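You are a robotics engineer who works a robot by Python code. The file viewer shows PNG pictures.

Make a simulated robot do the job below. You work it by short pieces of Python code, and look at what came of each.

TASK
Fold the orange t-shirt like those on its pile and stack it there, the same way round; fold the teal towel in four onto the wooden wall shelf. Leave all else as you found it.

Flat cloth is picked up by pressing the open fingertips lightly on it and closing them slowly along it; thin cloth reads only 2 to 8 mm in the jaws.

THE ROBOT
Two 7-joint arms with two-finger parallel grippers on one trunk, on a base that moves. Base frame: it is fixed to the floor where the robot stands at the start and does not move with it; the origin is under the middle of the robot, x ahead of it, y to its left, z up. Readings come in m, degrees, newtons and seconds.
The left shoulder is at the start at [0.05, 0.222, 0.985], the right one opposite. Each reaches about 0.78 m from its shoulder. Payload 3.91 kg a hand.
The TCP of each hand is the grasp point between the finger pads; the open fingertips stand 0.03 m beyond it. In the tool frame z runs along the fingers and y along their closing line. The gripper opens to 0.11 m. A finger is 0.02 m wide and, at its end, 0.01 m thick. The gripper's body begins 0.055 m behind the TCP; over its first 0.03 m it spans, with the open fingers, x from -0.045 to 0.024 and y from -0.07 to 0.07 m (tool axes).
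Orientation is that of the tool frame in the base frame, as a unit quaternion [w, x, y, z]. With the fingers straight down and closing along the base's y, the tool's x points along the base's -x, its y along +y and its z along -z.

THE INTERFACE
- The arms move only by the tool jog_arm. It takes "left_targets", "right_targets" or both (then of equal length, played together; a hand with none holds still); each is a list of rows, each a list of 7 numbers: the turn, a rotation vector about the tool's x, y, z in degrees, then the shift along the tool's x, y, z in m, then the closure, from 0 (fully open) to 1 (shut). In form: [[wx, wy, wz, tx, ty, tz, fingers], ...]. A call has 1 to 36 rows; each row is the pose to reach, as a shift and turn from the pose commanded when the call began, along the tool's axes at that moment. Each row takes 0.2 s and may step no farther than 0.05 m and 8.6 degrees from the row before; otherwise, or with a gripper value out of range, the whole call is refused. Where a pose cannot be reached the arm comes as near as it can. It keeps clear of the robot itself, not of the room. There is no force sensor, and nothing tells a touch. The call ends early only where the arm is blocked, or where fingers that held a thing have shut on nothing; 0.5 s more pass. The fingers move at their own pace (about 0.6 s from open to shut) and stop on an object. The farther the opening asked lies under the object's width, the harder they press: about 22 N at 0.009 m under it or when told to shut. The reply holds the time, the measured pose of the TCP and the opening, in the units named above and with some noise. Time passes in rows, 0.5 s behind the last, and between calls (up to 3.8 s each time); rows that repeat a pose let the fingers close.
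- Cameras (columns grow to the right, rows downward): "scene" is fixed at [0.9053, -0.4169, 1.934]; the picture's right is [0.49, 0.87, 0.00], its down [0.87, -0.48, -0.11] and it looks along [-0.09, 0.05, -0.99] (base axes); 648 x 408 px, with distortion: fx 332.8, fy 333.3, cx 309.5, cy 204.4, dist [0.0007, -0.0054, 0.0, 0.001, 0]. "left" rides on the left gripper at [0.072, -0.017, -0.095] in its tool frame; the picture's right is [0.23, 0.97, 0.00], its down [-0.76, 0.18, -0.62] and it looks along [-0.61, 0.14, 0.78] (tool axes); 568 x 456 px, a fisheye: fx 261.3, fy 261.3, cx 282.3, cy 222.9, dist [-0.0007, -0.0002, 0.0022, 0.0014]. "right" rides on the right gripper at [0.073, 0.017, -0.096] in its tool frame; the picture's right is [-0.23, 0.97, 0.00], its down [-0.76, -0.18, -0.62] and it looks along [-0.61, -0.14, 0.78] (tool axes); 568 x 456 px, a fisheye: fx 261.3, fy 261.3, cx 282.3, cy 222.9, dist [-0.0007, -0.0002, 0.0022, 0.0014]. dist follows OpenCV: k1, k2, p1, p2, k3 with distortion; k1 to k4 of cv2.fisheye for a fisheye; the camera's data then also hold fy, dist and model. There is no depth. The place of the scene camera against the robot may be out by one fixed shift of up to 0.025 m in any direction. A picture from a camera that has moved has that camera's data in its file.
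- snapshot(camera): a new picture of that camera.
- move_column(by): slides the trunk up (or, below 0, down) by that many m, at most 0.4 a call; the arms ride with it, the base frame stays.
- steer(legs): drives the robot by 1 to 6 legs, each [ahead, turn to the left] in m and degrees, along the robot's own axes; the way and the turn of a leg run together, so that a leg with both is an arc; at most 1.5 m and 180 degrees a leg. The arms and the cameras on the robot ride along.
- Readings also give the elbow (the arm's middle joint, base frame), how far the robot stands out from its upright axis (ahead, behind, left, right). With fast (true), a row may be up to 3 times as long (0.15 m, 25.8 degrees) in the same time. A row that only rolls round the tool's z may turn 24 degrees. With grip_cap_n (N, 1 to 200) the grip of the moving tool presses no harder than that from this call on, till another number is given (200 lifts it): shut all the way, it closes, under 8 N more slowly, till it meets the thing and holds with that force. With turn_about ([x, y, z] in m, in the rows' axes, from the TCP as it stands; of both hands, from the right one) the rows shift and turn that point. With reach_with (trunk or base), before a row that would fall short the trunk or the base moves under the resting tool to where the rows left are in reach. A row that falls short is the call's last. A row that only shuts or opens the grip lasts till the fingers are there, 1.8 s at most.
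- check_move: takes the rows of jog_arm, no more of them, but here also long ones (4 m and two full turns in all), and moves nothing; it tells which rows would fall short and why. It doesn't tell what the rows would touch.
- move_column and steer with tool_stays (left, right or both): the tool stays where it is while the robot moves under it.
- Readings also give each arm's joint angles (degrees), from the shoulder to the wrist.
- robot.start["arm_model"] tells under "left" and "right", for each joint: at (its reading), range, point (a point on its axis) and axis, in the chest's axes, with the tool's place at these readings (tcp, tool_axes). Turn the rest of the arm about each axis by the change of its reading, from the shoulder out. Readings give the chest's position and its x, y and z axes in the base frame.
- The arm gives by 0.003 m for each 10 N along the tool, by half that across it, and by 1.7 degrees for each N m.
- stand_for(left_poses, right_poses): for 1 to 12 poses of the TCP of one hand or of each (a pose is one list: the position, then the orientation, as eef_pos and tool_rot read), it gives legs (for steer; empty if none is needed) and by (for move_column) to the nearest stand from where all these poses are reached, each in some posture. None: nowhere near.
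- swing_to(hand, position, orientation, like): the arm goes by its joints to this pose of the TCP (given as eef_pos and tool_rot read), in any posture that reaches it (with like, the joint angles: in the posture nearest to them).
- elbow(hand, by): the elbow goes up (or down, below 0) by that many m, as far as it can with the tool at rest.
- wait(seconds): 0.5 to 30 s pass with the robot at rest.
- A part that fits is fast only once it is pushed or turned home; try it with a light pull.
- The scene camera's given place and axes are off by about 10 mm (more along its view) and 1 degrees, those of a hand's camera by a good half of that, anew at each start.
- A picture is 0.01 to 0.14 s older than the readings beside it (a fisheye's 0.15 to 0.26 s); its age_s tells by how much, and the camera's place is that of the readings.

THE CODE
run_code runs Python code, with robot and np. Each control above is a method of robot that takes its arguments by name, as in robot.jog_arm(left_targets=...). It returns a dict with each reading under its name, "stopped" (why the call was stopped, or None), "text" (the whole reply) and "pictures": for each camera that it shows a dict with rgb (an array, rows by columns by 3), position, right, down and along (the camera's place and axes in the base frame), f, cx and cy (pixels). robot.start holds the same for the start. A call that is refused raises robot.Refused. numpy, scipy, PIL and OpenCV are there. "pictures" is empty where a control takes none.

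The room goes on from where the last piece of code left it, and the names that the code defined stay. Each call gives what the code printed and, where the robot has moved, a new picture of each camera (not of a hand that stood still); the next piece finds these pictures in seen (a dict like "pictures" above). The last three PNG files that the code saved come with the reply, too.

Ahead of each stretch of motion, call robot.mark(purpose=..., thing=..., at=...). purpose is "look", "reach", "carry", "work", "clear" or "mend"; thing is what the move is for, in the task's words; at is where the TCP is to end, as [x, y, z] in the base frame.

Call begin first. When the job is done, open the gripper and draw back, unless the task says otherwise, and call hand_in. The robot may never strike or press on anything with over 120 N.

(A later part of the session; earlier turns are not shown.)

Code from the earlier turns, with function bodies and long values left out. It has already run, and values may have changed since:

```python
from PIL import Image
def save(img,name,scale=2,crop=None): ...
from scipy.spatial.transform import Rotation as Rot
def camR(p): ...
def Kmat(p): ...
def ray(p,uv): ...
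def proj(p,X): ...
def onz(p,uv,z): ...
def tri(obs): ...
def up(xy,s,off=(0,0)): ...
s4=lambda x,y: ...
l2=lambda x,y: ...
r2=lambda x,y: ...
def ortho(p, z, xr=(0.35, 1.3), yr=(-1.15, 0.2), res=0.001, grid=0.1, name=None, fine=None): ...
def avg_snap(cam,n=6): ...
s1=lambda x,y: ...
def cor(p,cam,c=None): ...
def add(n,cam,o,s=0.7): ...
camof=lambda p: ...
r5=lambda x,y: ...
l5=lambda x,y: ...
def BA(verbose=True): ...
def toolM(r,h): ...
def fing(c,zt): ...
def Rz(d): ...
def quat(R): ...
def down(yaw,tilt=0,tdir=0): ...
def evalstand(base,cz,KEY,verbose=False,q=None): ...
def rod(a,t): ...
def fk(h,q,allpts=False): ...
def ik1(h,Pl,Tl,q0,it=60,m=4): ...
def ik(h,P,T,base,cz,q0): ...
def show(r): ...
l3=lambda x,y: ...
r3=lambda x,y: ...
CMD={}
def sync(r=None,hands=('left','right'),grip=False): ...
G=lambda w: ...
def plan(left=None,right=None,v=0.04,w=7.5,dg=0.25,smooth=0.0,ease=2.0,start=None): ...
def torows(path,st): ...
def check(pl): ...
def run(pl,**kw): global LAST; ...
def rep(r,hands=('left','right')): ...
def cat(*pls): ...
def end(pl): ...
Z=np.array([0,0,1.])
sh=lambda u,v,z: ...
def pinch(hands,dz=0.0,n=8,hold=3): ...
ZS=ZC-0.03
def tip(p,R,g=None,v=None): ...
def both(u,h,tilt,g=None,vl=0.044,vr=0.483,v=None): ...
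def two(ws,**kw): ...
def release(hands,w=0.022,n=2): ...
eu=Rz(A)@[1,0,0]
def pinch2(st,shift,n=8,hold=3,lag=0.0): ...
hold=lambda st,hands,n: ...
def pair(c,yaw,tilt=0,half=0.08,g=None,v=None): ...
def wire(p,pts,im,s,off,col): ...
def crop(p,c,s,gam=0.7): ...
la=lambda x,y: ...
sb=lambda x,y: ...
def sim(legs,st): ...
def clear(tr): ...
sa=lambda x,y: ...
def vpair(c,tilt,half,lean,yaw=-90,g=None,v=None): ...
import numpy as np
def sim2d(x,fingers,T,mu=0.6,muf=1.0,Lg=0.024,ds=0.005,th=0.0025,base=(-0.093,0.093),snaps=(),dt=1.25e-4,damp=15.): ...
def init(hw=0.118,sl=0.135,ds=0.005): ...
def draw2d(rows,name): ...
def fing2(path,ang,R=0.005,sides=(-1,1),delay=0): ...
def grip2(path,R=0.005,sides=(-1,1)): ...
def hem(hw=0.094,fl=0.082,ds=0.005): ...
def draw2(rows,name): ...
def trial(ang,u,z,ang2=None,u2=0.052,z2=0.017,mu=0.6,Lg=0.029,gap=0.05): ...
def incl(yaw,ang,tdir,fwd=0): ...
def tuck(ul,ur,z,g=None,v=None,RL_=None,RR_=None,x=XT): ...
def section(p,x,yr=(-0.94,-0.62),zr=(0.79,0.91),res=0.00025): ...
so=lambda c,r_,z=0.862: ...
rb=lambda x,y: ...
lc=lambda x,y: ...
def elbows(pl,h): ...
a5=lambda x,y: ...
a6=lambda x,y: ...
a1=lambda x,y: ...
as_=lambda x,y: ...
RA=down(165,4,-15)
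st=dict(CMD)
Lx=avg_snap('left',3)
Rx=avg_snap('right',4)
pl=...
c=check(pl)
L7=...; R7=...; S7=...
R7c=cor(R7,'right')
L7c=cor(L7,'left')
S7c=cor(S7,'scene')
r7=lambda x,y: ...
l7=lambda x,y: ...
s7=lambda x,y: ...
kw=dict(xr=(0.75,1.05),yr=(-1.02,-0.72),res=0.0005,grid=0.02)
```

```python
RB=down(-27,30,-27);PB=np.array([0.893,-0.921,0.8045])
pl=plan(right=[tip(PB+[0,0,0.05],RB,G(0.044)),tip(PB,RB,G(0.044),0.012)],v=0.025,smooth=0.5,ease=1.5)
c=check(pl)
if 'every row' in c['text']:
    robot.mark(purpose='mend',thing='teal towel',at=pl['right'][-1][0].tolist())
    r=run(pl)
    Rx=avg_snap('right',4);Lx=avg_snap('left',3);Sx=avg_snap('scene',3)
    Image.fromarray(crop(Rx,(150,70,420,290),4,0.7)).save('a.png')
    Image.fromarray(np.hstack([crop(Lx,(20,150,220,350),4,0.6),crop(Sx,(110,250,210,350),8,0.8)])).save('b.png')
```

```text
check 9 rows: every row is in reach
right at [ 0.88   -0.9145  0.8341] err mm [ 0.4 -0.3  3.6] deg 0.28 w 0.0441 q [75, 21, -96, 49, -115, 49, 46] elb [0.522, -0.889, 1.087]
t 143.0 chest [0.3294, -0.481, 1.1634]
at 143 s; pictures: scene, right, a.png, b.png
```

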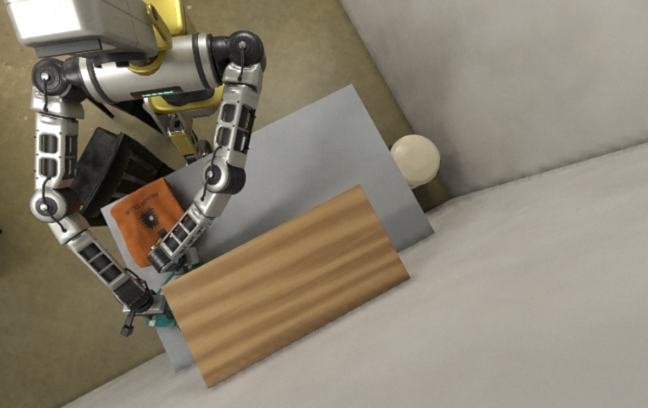

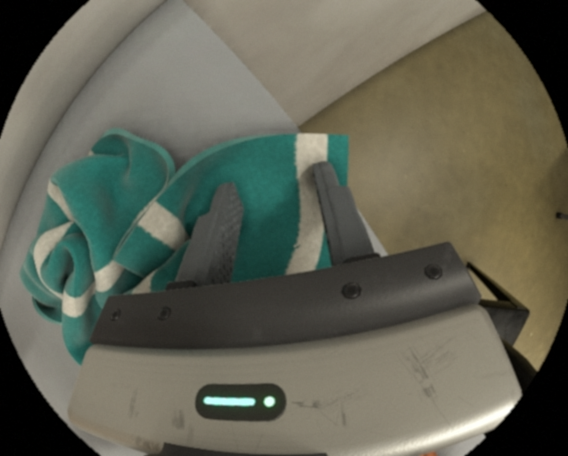

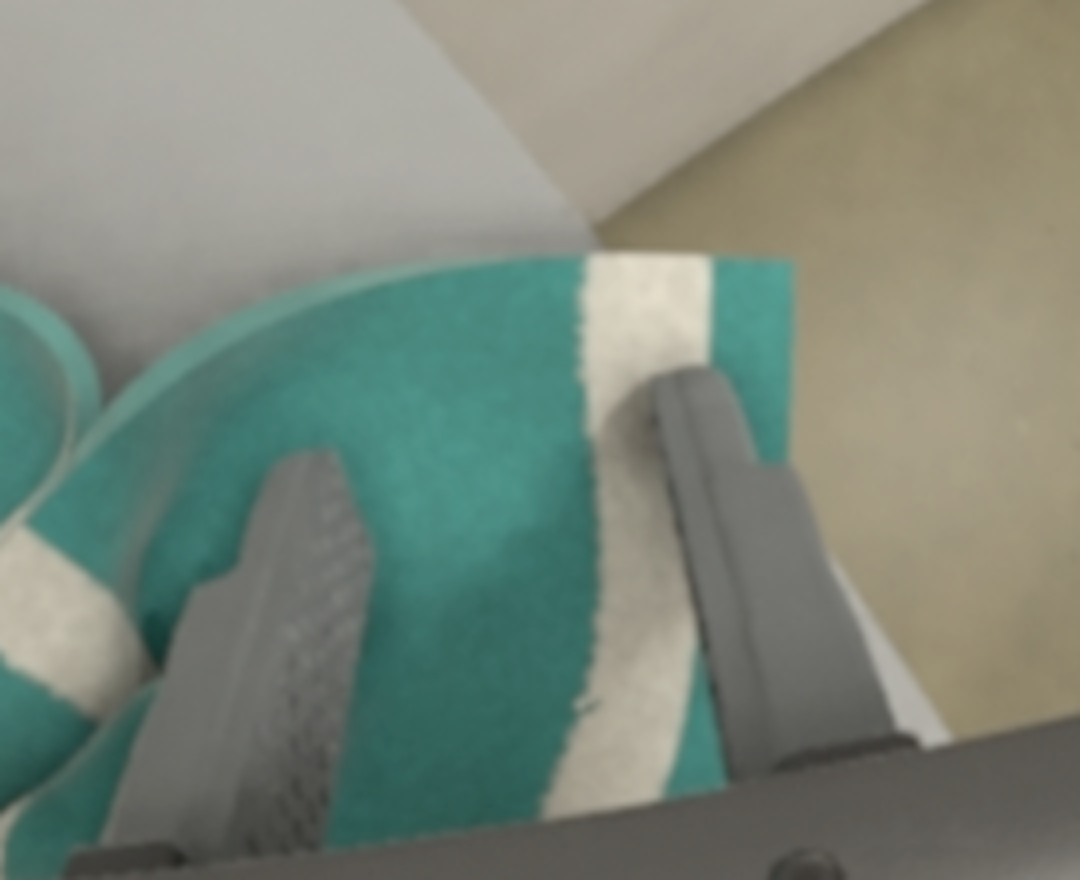

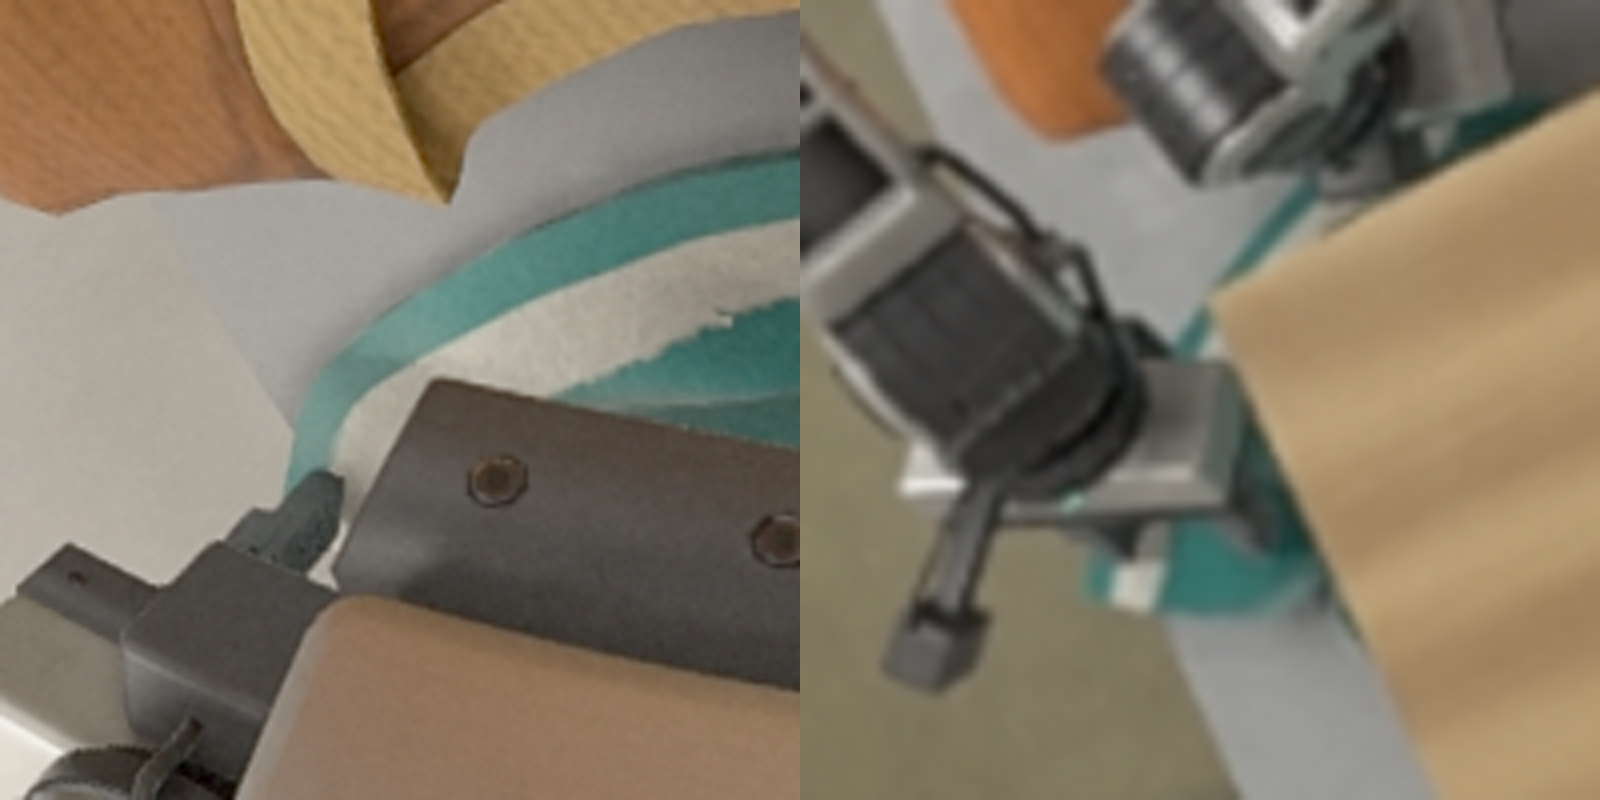

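```python
pl=pinch2(dict(CMD),{'right':0*eu},n=7,hold=3)
pl['right']=[(p+Z*0.0007,R,g) for p,R,g in pl['right']]
r=run(pl)
Rx=avg_snap('right',4)
Image.fromarray(crop(Rx,(150,70,420,290),4,0.7)).save('a.png')
```

```text
right at [ 0.8804 -0.9142  0.8343] err mm [ 0.8 -0.   3.1] deg 0.54 w 0.0066 q [75, 22, -96, 49, -116, 48, 46] elb [0.521, -0.89, 1.087]
t 151.1 chest [0.3297, -0.4811, 1.1632]
at 151 s; pictures: scene, right, a.png
```

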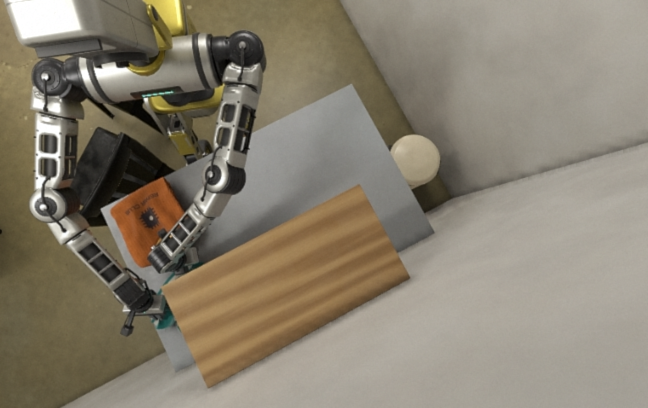

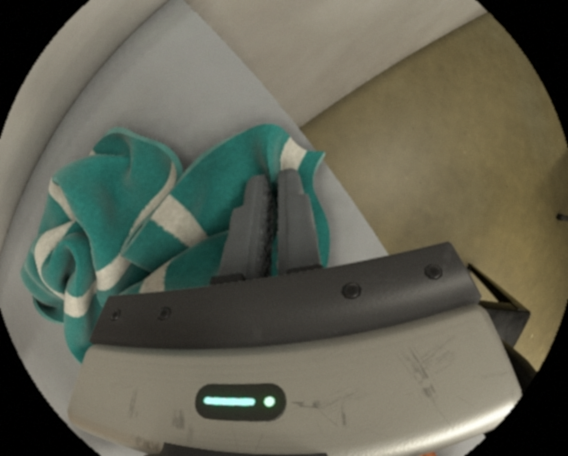

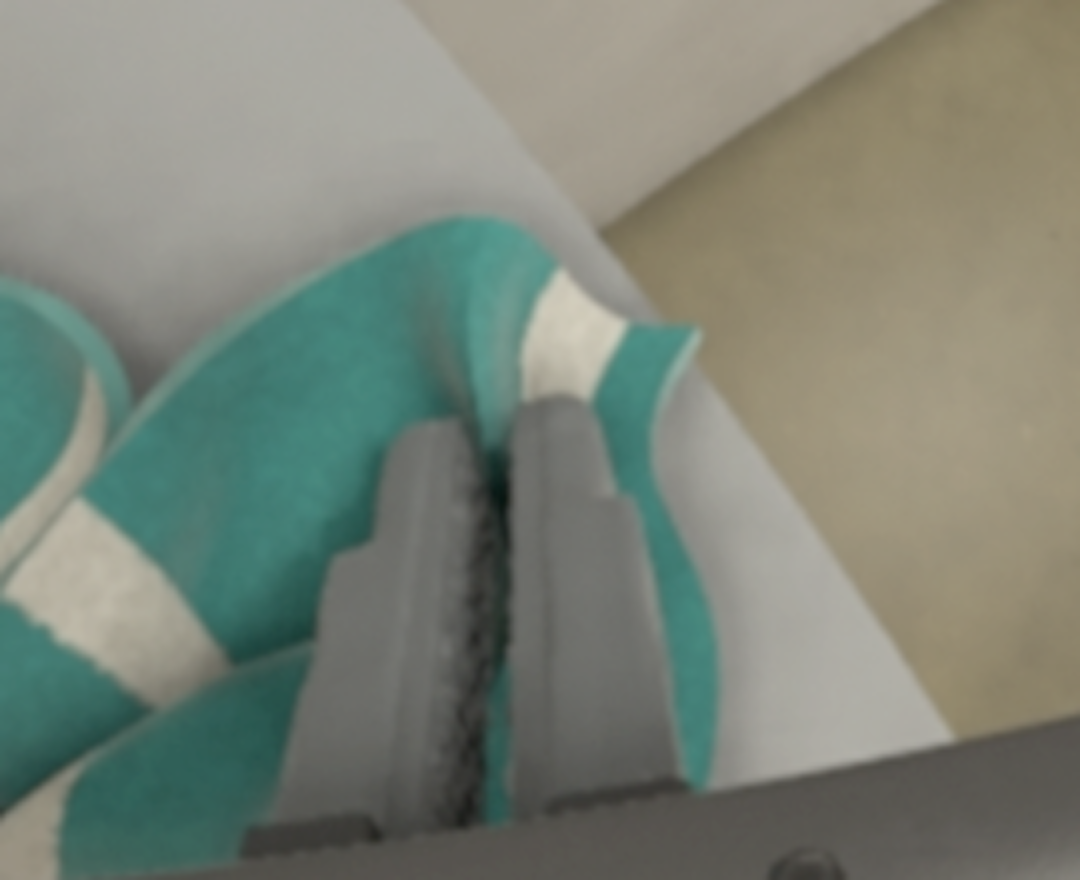

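```python
def boxpts(x,y,z,n=(3,5,3)):
    return np.array(np.meshgrid(np.linspace(*x,n[0]),np.linspace(*y,n[1]),np.linspace(*z,n[2]))).reshape(3,-1).T
ang=np.linspace(0,2*np.pi,10,endpoint=False)
def handpts(h,g):
    w=0.055*(1-g);s=-1 if h=='left' else 1
    return {'finger':np.vstack([boxpts((-.01,.01),(-w-.01,w+.01),(0,.03),(2,2,2)),boxpts((-.011,.011),(-w-.02,w+.02),(-.055,0),(2,2,3))]),
      'body':np.vstack([boxpts((-.045,.026),(-.08,.08),(-.115,-.055)),boxpts((-.07,-.04),(-.035,.035),(-.125,-.08),(2,2,2))]),
      'cam':boxpts((.06,.10),(s*.017-.018,s*.017+.018),(-.125,-.083),(2,2,2)),
      'wrist':np.array([[.047*np.cos(a),.047*np.sin(a),z] for a in ang for z in(-.12,-.16,-.2,-.23)])}
SH=dict(c=np.array([0.9745,-0.470,1.161]),h=np.array([0.121,0.253,0.014]),a=-2.2)
OBST={'shelf':SH,'wall':dict(c=np.array([1.193,-0.47,1.0]),h=np.array([0.1,2,1]),a=-2.0),'shirt':dict(c=np.array([0.625,-0.78,0.84]),h=np.array([0.128,0.108,0.04]),a=0),
      'table':dict(c=np.array([0.793,-0.462,0.785]),h=np.array([0.3,0.485,0.015]),a=-2.1)}
def dbox(P,b):
    q=np.abs((P-b['c'])@Rz(b['a']))-b['h'];return np.linalg.norm(np.maximum(q,0),axis=1)+np.minimum(q.max(1),0)
def room(pl,arms=True):
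    for h,path in pl.items():
        best={};E=elbows(pl,h) if arms else None
        for i,(p,R,g) in enumerate(path):
            parts={k:(v@R.T+p,0) for k,v in handpts(h,g).items()}
            if arms: parts['arm']=(np.linspace(E[i,:3],E[i,3:],8),0.058)
            for o,b in OBST.items():
                for k,(P,rad) in parts.items():
                    if k=='finger' and o=='table': continue
                    d=dbox(P,b).min()-rad
                    if o not in best or d<best[o][0]: best[o]=(round(float(d),3),k,i)
        print(h,best)
def tl(R,t,d): return Rot.from_rotvec(Rz(d)@[0,-np.radians(t),0]).as_matrix()@R
W=[(tip((0.787,-0.737,0.885),RA,None,0.025),tip((0.893,-0.912,0.885),RB)),
   (tip((0.765,-0.61,0.95),down(172,10,-50)),tip((0.855,-0.795,0.95),down(-22,32,-22))),
   (tip((0.685,-0.51,1.03),down(182,22,-55)),tip((0.785,-0.69,1.03),down(-14,38,-10))),
   (tip((0.635,-0.475,1.17),down(187,35,-60)),tip((0.775,-0.625,1.17),down(-8,45,-5))),
   (tip((0.62,-0.46,1.32),down(190,48,-60)),tip((0.78,-0.59,1.32),down(-5,52,0)))]
lift=two(W,v=0.035,smooth=0.8)
c=check(lift);room(lift)
d=[np.linalg.norm((a[0]+0.03*a[1][:,2])-(b[0]+0.03*b[1][:,2])) for a,b in zip(lift['left'],lift['right'])];print(np.round(d,3))
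```

```text
check 23 rows: every row is in reach
left {'shelf': (0.027, 'arm', 4), 'wall': (0.23, 'body', 3), 'shirt': (0.01, 'body', 0), 'table': (0.09, 'body', 0)}
right {'shelf': (0.029, 'cam', 11), 'wall': (0.156, 'cam', 0), 'shirt': (0.024, 'body', 0), 'table': (0.062, 'body', 0)}
[0.207 0.206 0.206 0.205 0.205 0.205 0.205 0.205 0.206 0.206 0.206 0.206 0.206 0.205 0.204 0.204 0.204 0.205 0.205 0.205 0.206 0.206 0.206]
at 151 s; pictures: scene
```

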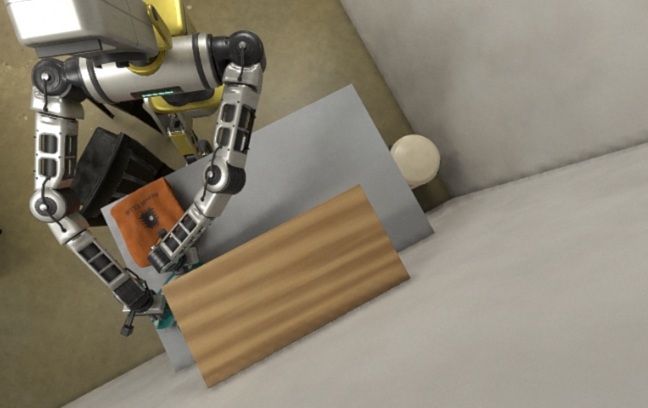

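```python
lift=two(W,v=0.03,smooth=0.8)
robot.mark(purpose='carry',thing='teal towel',at=lift['left'][-1][0].tolist())
r=run(lift)
Sx=avg_snap('scene',3);Image.fromarray(crop(Sx,(80,60,360,320),4,0.9)).save('a.png')
```

```text
left at [ 0.6086 -0.4411  1.3399] err mm [-0.3 -0.4 -0.2] deg 0.10 w 0.0033 q [152, 60, -75, 123, -53, 84, -68] elb [0.615, -0.088, 1.312]
right at [ 0.7564 -0.59    1.3379] err mm [ 0.   0.  -0.6] deg 0.14 w 0.0042 q [125, 12, -71, 91, -101, 89, 66] elb [0.505, -0.833, 1.336]
t 157.2 chest [0.3305, -0.4816, 1.1636]
at 158 s; pictures: scene, right, left, a.png
```

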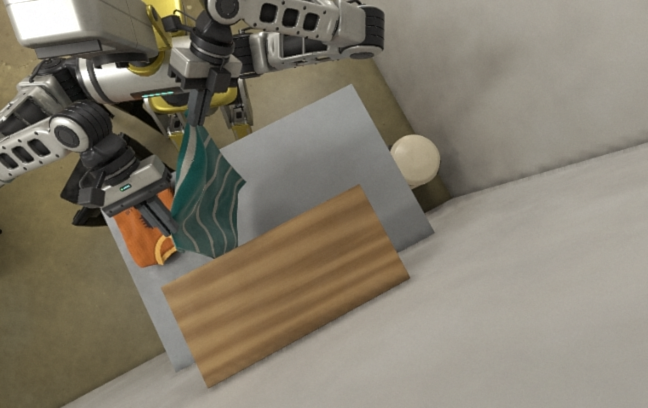

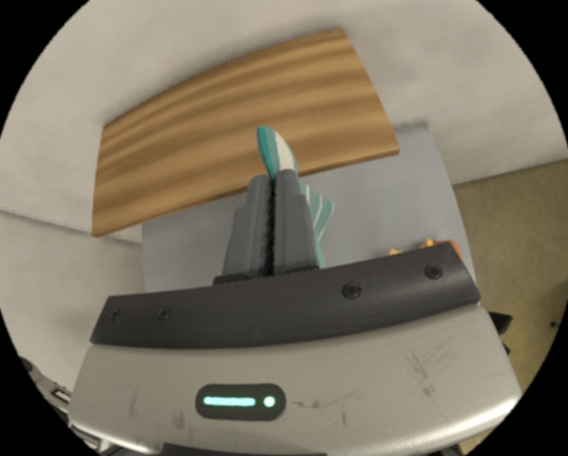

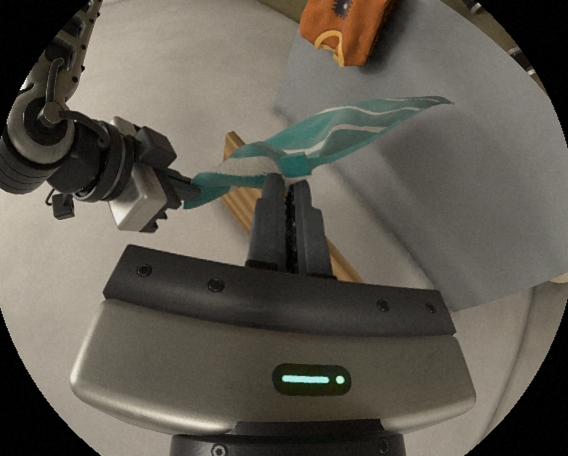

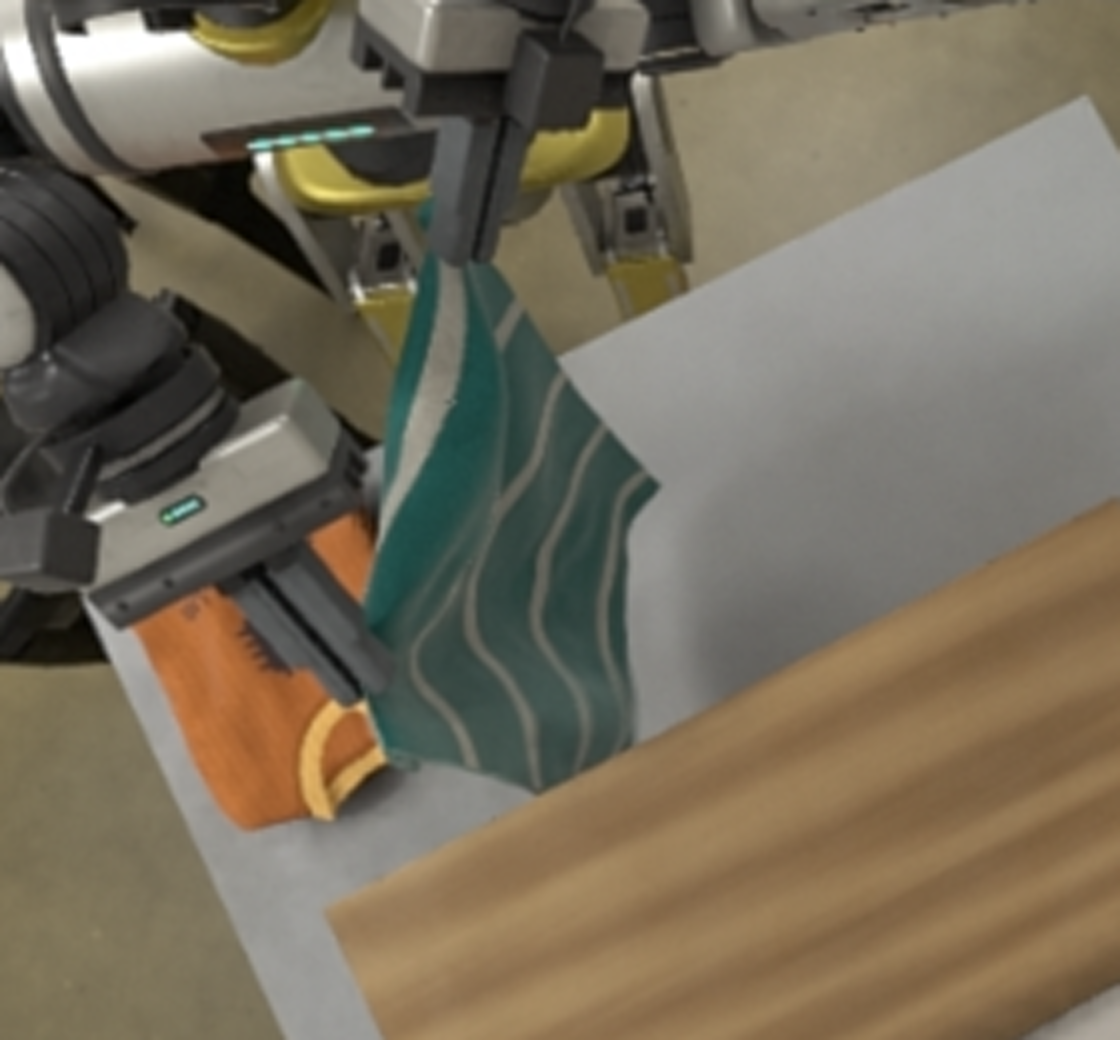

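```python
L8=avg_snap('left',4);R8=avg_snap('right',4);S8=Sx
Image.fromarray(crop(L8,(160,70,480,230),4.5,0.7)).save('a.png')
Image.fromarray(crop(R8,(70,10,450,290),3.5,0.8)).save('b.png')
L8c=cor(L8,'left');R8c=cor(R8,'right');S8c=cor(S8,'scene')
s8=lambda x,y:(S8c,up((x,y),4,(80,60)))
print('near bottom',*tri([s8(660,486),(L8c,(453,102))]))
for n,o in {'shelf NR':[s8(326,910),(R8c,(399,150))],'shelf FR':[(S8c,s4(474,1311)[1]),(R8c,(343,29))],'shelf FL':[(S8c,s4(1281,871)[1]),(R8c,(104,126))],'shelf NL':[(S8c,s4(1083,500)[1]),(R8c,(92,233))]}.items(): print(n,*tri(o))
```

```text
near bottom [ 0.6492 -0.4643  0.8553] [0.0007, 0.0007]
shelf NR [ 0.844  -0.7116  1.1807] [0.001, 0.001]
shelf FR [ 1.0793 -0.7224  1.1799] [0.0, 0.0]
shelf FL [ 1.1    -0.2293  1.1806] [0.0017, 0.0017]
shelf NL [ 0.8683 -0.2187  1.1798] [0.003, 0.003]
at 161 s; pictures: a.png, b.png
```

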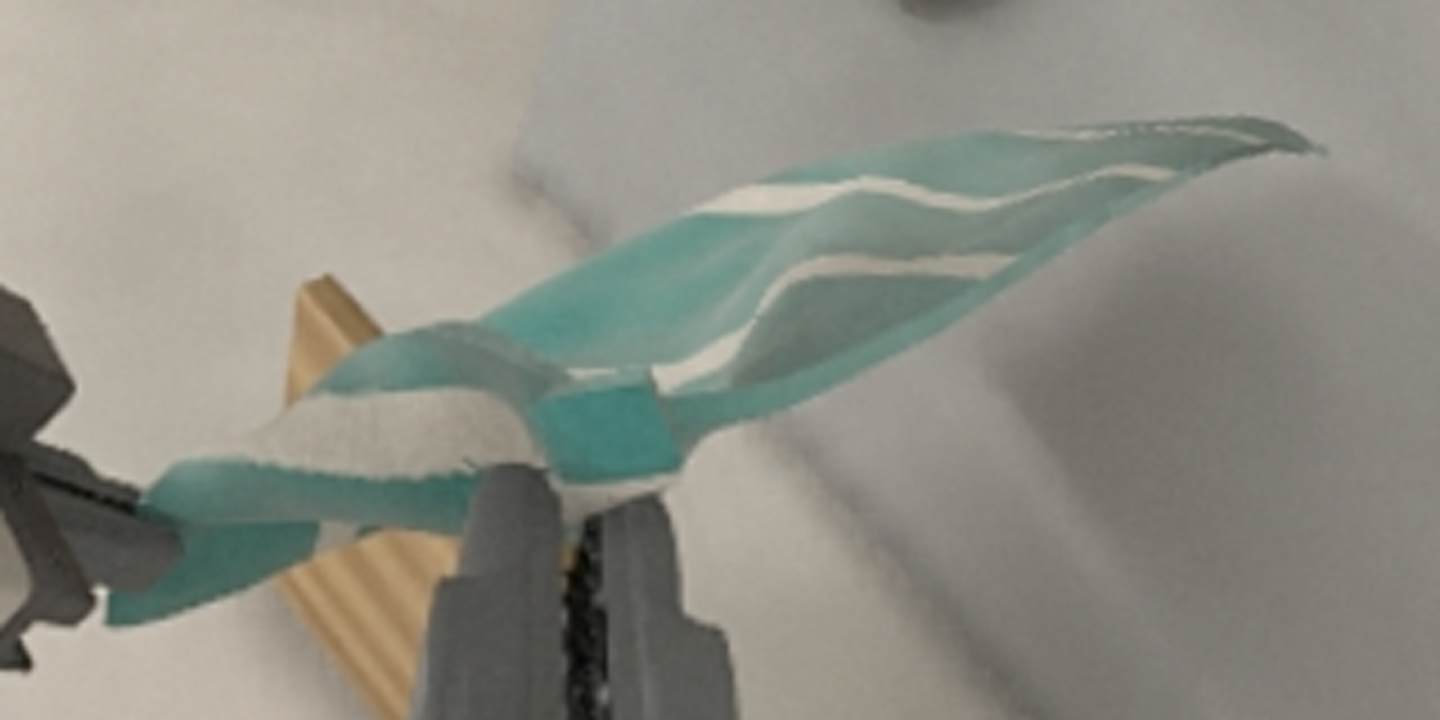

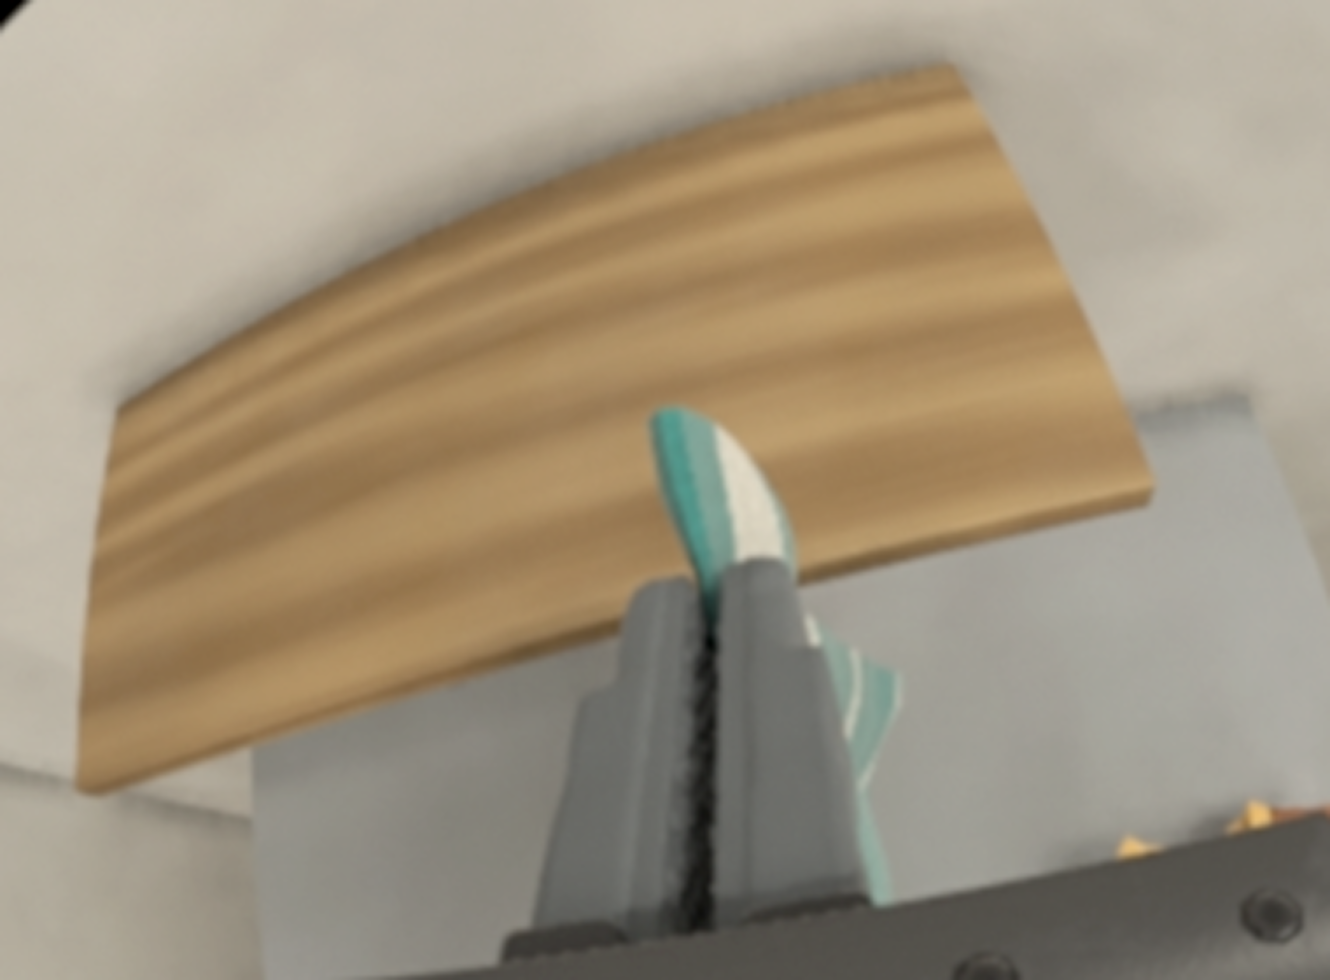

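```python
SH.update(c=np.array([0.9725,-0.4705,1.167]),h=np.array([0.12,0.25,0.014]),a=-2.4)
robot.mark(purpose='carry',thing='teal towel',at=[0.54,-0.53,1.31])
r=robot.steer(legs=[[-0.055,20]]);LAST=r;show(r);sync(r)
A=-2.2;eu=Rz(A)@[1,0,0];ey=Rz(A)@[0,1,0]
T0=np.array([0.55,-0.55,ZS]);SP=0.217
def tw(s,h,RL_,RR_,ds=0.0,dh=0.0,g=None,v=None,du=0.0):
    "s: along the table to the left of T0; ds, dh: offsets of the right hand"
    return tip(T0+du*eu+s*ey+Z*h,RL_,g,v),tip(T0+(SP+du)*eu+(s+ds)*ey+Z*(h+dh),RR_,g,v)
Lhi=down(205,50,-62);Rhi=down(15,50,8)
to=two([tw(0,0.49,Lhi,Rhi,dh=-0.018)],v=0.025)
S_=[tw(0.02,0.44,Lhi,Rhi,dh=-0.018),tw(0.13,0.33,down(208,35,-55),down(20,42,12),dh=-0.018),tw(0.245,0.22,down(212,18,-40),down(25,35,15),dh=-0.018),
    tw(0.14,0.125,down(215,10,-30),down(25,30,15),ds=0.01,dh=-0.01),tw(0.045,0.02,down(218,5,0),down(28,28,20),ds=0.018)]
lay=two(S_,v=0.025,smooth=0.4,start=end(to))
c=check(to);check(cat(to,lay));room(cat(to,lay))
```

```text
stopped None
clock 162.5
left_eef_pos [0.5224, -0.3371, 1.34]
left_tool_rot [0.235, -0.239, 0.882, -0.332]
left_grip_width 0.0033
left_joint angles [151.5, 59.6, -75.2, 122.9, -52.8, 84.5, -67.2]
left_elbow [0.407, -0.004, 1.313]
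right_eef_pos [0.7118, -0.4268, 1.3383]
right_tool_rot [-0.097, 0.891, 0.118, 0.428]
right_grip_width 0.0039
right_joint angles [124.6, 12.2, -71.0, 90.8, -101.0, 89.4, 66.4]
right_elbow [0.56, -0.742, 1.336]
robot x, y, heading [0.2738, -0.4748, -0.7]
stands out [0.47, 0.29, 0.53, 0.33]
chest position [0.2751, -0.4707, 1.1636]
trunk travel left (down, up) [-0.406, 0.077]
check 10 rows: left hand would fall short: row 4, 5, 6, 7, 8, 9, 10 (row 4: the arm would meet the robot's body; short by 0.009 m and 1.0 degrees; the last pose is in reach with the trunk moved by -0.2 m; with reach_with the robot looks for a place from which the rows are in reach)
check 39 rows: left hand would fall short: row 4, 5, 6, 7, 8, 9, 10, 11, 12, 13, 14, 15, 16, 17, 18, 19, 20, 21, 22, 23, 24, 25, 26, 27, 28, 29, 30 (row 4: the arm would meet the robot's body; short by 0.009 m and 1.0 degrees; another posture of the arm reaches the last pose; with reach_with the robot looks for a place from which the rows are in reach)
left {'shelf': (0.19, 'arm', 35), 'wall': (0.425, 'arm', 38), 'shirt': (0.093, 'body', 38), 'table': (0.102, 'body', 38)}
right {'shelf': (0.057, 'cam', 26), 'wall': (0.279, 'cam', 38), 'shirt': (0.073, 'body', 38), 'table': (0.071, 'body', 38)}
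at 163 s; pictures: scene, right, left
```

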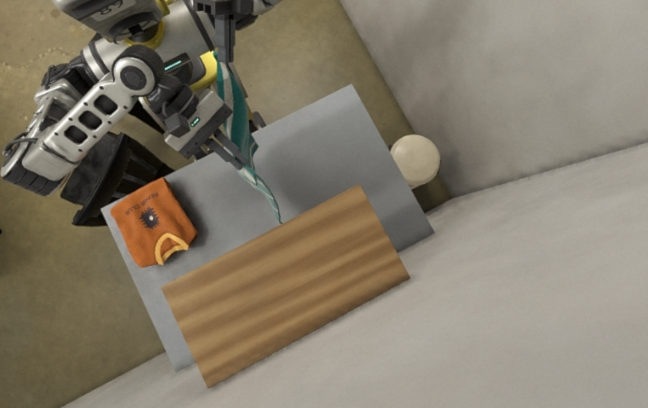

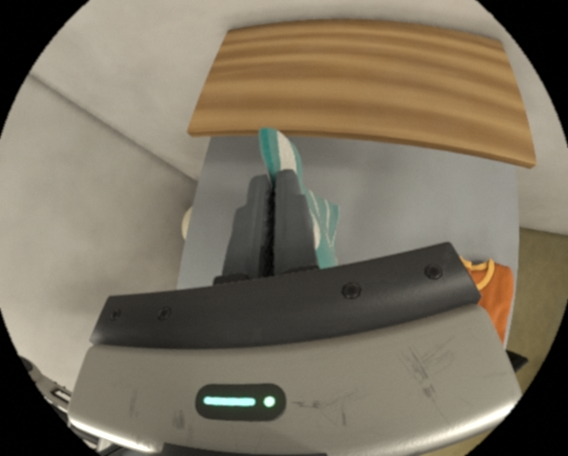

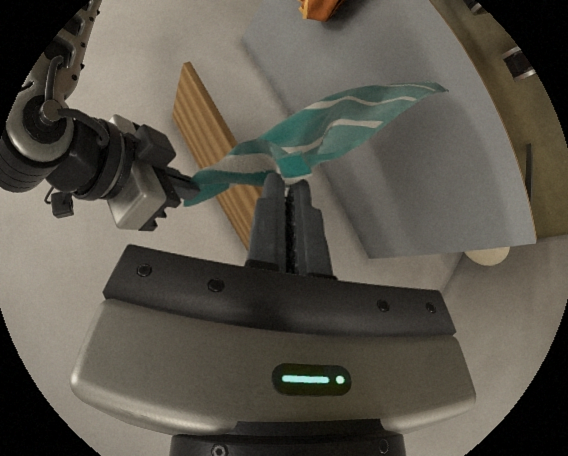

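```python
T0=np.array([0.55,-0.52,ZS])
Lhi=down(205,45,-88);Rhi=down(15,48,8)
to=two([tw(0,0.49,Lhi,Rhi,dh=-0.018)],v=0.025)
S_=[tw(0.02,0.44,Lhi,Rhi,dh=-0.018),tw(0.13,0.33,down(208,32,-80),down(20,42,18),dh=-0.018),tw(0.245,0.22,down(212,15,-60),down(25,36,30),dh=-0.018),
    tw(0.14,0.125,down(215,10,-60),down(25,30,15),ds=0.01,dh=-0.01),tw(0.045,0.02,down(218,8,-80),down(28,28,15),ds=0.018)]
lay=two(S_,v=0.025,smooth=0.4,start=end(to))
c=check(to);c2=check(cat(to,lay));room(cat(to,lay))
if 'every row' in c['text']:
    robot.mark(purpose='carry',thing='teal towel',at=to['left'][-1][0].tolist())
    r=run(to)
    L9=avg_snap('left',3);R9=avg_snap('right',3);S9=avg_snap('scene',3)
    Image.fromarray(crop(S9,(80,40,360,300),4,0.9)).save('a.png')
    Image.fromarray(crop(L9,(130,30,500,260),3.5,0.7)).save('b.png')
```

```text
check 9 rows: left hand would fall short: row 5, 6, 7, 8, 9 (row 5: the arm would meet the robot's body; short by 0.016 m and 4.0 degrees; the last pose is in reach with the trunk moved by 0.05 m; with reach_with the robot looks for a place from which the rows are in reach)
check 37 rows: left hand would fall short: row 5, 6, 7, 8, 9, 10, 11, 12, 24, 25, 26, 27, 28, 29 (row 5: the arm would meet the robot's body; short by 0.016 m and 4.0 degrees; another posture of the arm reaches the last pose; with reach_with the robot looks for a place from which the rows are in reach)
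left {'shelf': (0.208, 'arm', 36), 'wall': (0.437, 'arm', 36), 'shirt': (0.136, 'body', 36), 'table': (0.093, 'body', 36)}
right {'shelf': (0.051, 'cam', 24), 'wall': (0.282, 'cam', 35), 'shirt': (0.105, 'body', 36), 'table': (0.068, 'body', 36)}
at 167 s; pictures: scene
```

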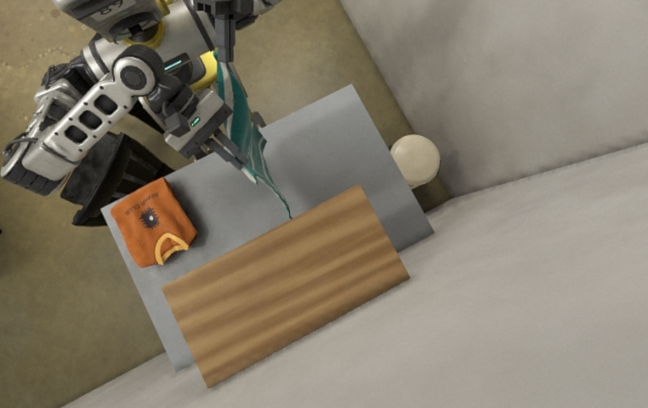

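```python
def q_check(pl):
    n=len(next(iter(pl.values())));idx=np.unique(np.linspace(0,n-1,min(n,36)).round().astype(int))
    r=robot.check_move(**{h+'_targets':torows([x[i] for i in idx],CMD[h]) for h,x in pl.items()});return r['text'][:230]
def mk(T0y,Lt,Ld,Rt,Rd,Ly=205):
    global T0
    T0=np.array([0.555,T0y,ZS])
    Lhi=down(Ly,Lt,Ld);Rhi=down(15,Rt,Rd)
    to=two([tw(0,0.485,Lhi,Rhi,dh=-0.018)],v=0.025)
    S_=[tw(0.02,0.44,Lhi,Rhi,dh=-0.018),tw(0.13,0.33,down(Ly+3,Lt*0.7,Ld),down(20,32,35),dh=-0.018),tw(0.245,0.22,down(Ly+5,15,-30),down(25,30,45),dh=-0.018),
        tw(0.14,0.125,down(Ly+8,12,-30),down(25,24,35),ds=0.01,dh=-0.01),tw(0.045,0.02,down(Ly+10,10,-40),down(28,20,30),ds=0.018)]
    return to,two(S_,v=0.025,smooth=0.4,start=end(to))
for a in[(-0.52,42,-75,38,35),(-0.50,42,-70,38,35),(-0.48,42,-70,40,40),(-0.50,45,-80,42,50)]:
    to,lay=mk(*a);print(a,q_check(cat(to,lay)))
```

```text
(-0.52, 42, -75, 38, 35) left hand would fall short: row 4, 5, 6, 7, 8, 9, 10, 11, 12, 13, 14, 15, 22, 23, 24, 25, 26, 27, 28, 29, 30, 31, 32 (row 4: the arm would meet the robot's body; short by 0.005 m and 1.0 degrees; another posture of the arm reaches
(-0.5, 42, -70, 38, 35) left hand would fall short: row 4, 5, 6, 7, 8, 9, 10, 11, 12, 13, 22, 23, 24, 25, 26, 27, 28, 29, 30, 31, 32, 33, 34 (row 4: the arm would meet the robot's body; short by 0.006 m and 1.0 degrees; another posture of the arm reaches
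(-0.48, 42, -70, 40, 40) left hand would fall short: row 5, 6, 7, 8, 9, 10, 22, 23, 24, 25, 26, 27, 28, 29, 30, 31, 32, 33, 34, 35, 36 (row 5: the arm would meet the robot's body; short by 0.014 m and 2.0 degrees; another posture of the arm reaches the la
(-0.5, 45, -80, 42, 50) left hand would fall short: row 5, 6, 7, 8, 9, 10, 22, 23, 24, 25, 26, 27, 28, 29, 30, 31, 32, 33, 34 (row 5: the arm would meet the robot's body; short by 0.014 m and 3.0 degrees; another posture of the arm reaches the last pose;
at 171 s; pictures: scene
```

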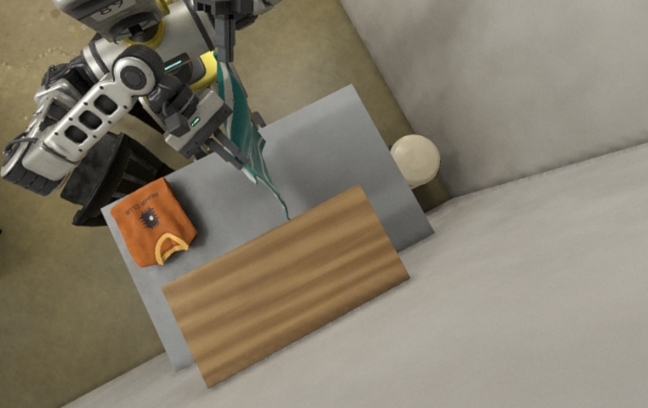

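```python
def mk(T0y,Lt,Ld,Rt,Rd,Ly=255,x0=0.572):
    global T0
    T0=np.array([x0,T0y,ZS])
    Lhi=down(Ly,Lt,Ld);Rhi=down(15,Rt,Rd)
    to=two([tw(0,0.485,Lhi,Rhi,dh=-0.018)],v=0.025)
    S_=[tw(0.02,0.44,Lhi,Rhi,dh=-0.018),tw(0.13,0.33,down(Ly-3,Lt*0.65,Ld),down(20,34,25),dh=-0.018),tw(0.245,0.22,down(Ly-8,12,-90),down(25,32,35),dh=-0.018),
        tw(0.14,0.125,down(Ly-15,10,-90),down(25,24,30),ds=0.01,dh=-0.01),tw(0.045,0.02,down(Ly-25,8,-90),down(28,20,28),ds=0.018)]
    return to,two(S_,v=0.025,smooth=0.4,start=end(to))
for a in[(-0.52,42,-80,40,25),(-0.50,42,-80,40,25),(-0.50,42,-85,40,25,240),(-0.48,42,-85,40,25,240)]:
    to,lay=mk(*a);print(a,q_check(cat(to,lay)))
room(cat(to,lay))
```

```text
(-0.52, 42, -80, 40, 25) left hand would fall short: row 5, 6, 7, 8, 9, 10, 11, 12, 13, 14, 15, 16 (row 5: the arm would meet the robot's body; short by 0.022 m and 8.0 degrees; another posture of the arm reaches the last pose; with reach_with the robot l
(-0.5, 42, -80, 40, 25) left hand would fall short: row 5, 6, 7, 8, 9, 10, 11, 12, 13, 14 (row 5: the arm would meet the robot's body; short by 0.01 m and 4.0 degrees; another posture of the arm reaches the last pose; with reach_with the robot looks for 
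(-0.5, 42, -85, 40, 25, 240) left hand would fall short: row 5, 6, 7, 8, 9, 10, 11 (row 5: the arm would meet the robot's body; short by 0.007 m and 3.0 degrees; another posture of the arm reaches the last pose; with reach_with the robot looks for a place fro
(-0.48, 42, -85, 40, 25, 240) every row is in reach
left {'shelf': (0.191, 'body', 25), 'wall': (0.429, 'body', 24), 'shirt': (0.173, 'body', 37), 'table': (0.093, 'body', 37)}
right {'shelf': (0.018, 'cam', 24), 'wall': (0.238, 'cam', 37), 'shirt': (0.142, 'body', 37), 'table': (0.086, 'body', 37)}
at 175 s; pictures: scene
```

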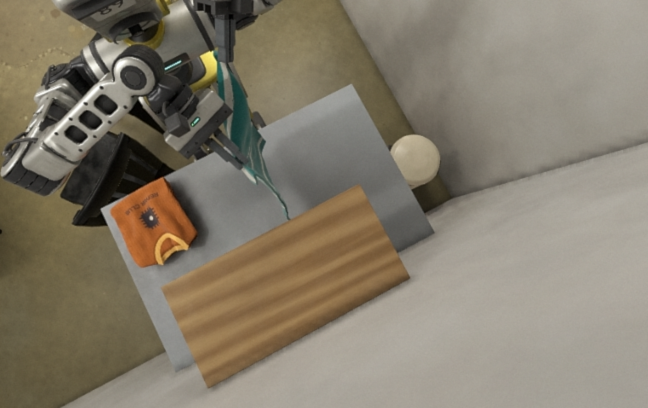

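```python
T0=np.array([0.567,-0.475,ZS]);Ly=238
Lhi=down(Ly,42,-85);Rhi=down(15,40,25)
to=two([tw(0,0.485,Lhi,Rhi,dh=-0.018)],v=0.02)
def mklay(st,ap=0.245,hh=0.22,dh=-0.018,s_end=0.045):
    S_=[tw(0.02,0.44,Lhi,Rhi,dh=dh),tw(0.13,0.33,down(Ly-3,27,-85),down(18,38,22),dh=dh),tw(ap,hh,down(Ly-8,12,-90),down(20,39,26),dh=dh),
        tw((ap+s_end)/2,0.125,down(Ly-12,10,-90),down(24,28,26),ds=-dh/2,dh=dh/2),tw(s_end,0.02,down(Ly-15,8,-90),down(28,22,28),ds=-dh)]
    return two(S_,v=0.025,smooth=0.4,start=st)
lay=mklay(end(to));t=q_check(cat(to,lay));print(t);room(cat(to,lay))
if 'every row' in t:
    robot.mark(purpose='carry',thing='teal towel',at=to['left'][-1][0].tolist())
    r=run(to)
```

```text
every row is in reach
left {'shelf': (0.196, 'body', 23), 'wall': (0.435, 'body', 25), 'shirt': (0.178, 'cam', 36), 'table': (0.094, 'body', 36)}
right {'shelf': (0.043, 'cam', 24), 'wall': (0.247, 'cam', 36), 'shirt': (0.145, 'body', 36), 'table': (0.084, 'body', 36)}
left at [ 0.5655 -0.4553  1.3092] err mm [ 0.2 -0.3 -0.1] deg 0.08 w 0.0033 q [137, 41, -84, 109, -38, 68, -43] elb [0.492, -0.071, 1.338]
right at [ 0.7664 -0.4918  1.2919] err mm [ 0.  -0.3 -0.1] deg 0.37 w 0.0039 q [116, 20, -71, 86, -94, 89, 53] elb [0.574, -0.782, 1.297]
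t 181.9 chest [0.2751, -0.4709, 1.164]
at 182 s; pictures: scene, right, left
```

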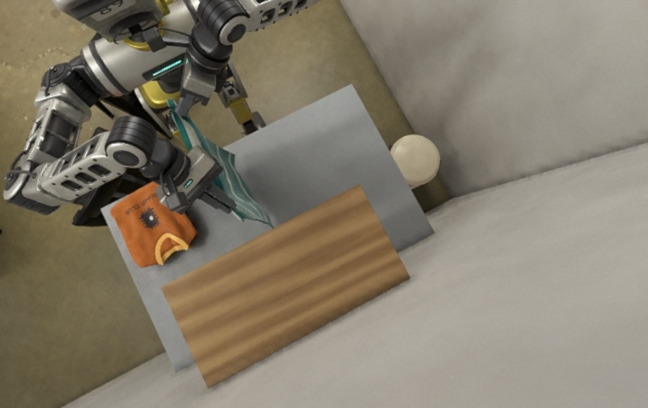

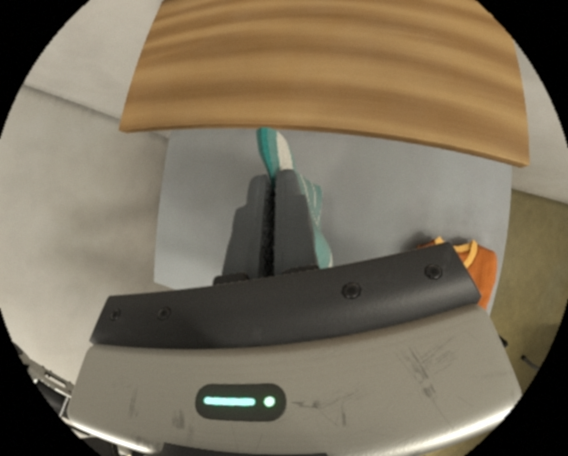

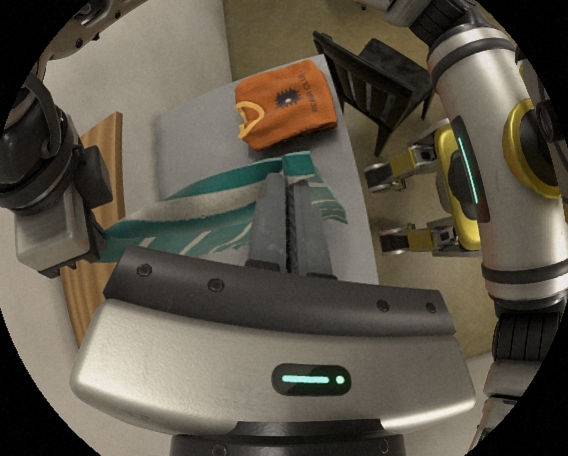

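```python
L9=avg_snap('left',3);R9=avg_snap('right',3);S9=avg_snap('scene',3)
Image.fromarray(crop(S9,(160,90,290,240),7,0.8)).save('a.png')
Image.fromarray(np.hstack([crop(L9,(260,135,380,255),7,0.7),crop(R9,(240,155,360,275),7,0.8)])).save('b.png')
```

```text
at 185 s; pictures: a.png, b.png
```

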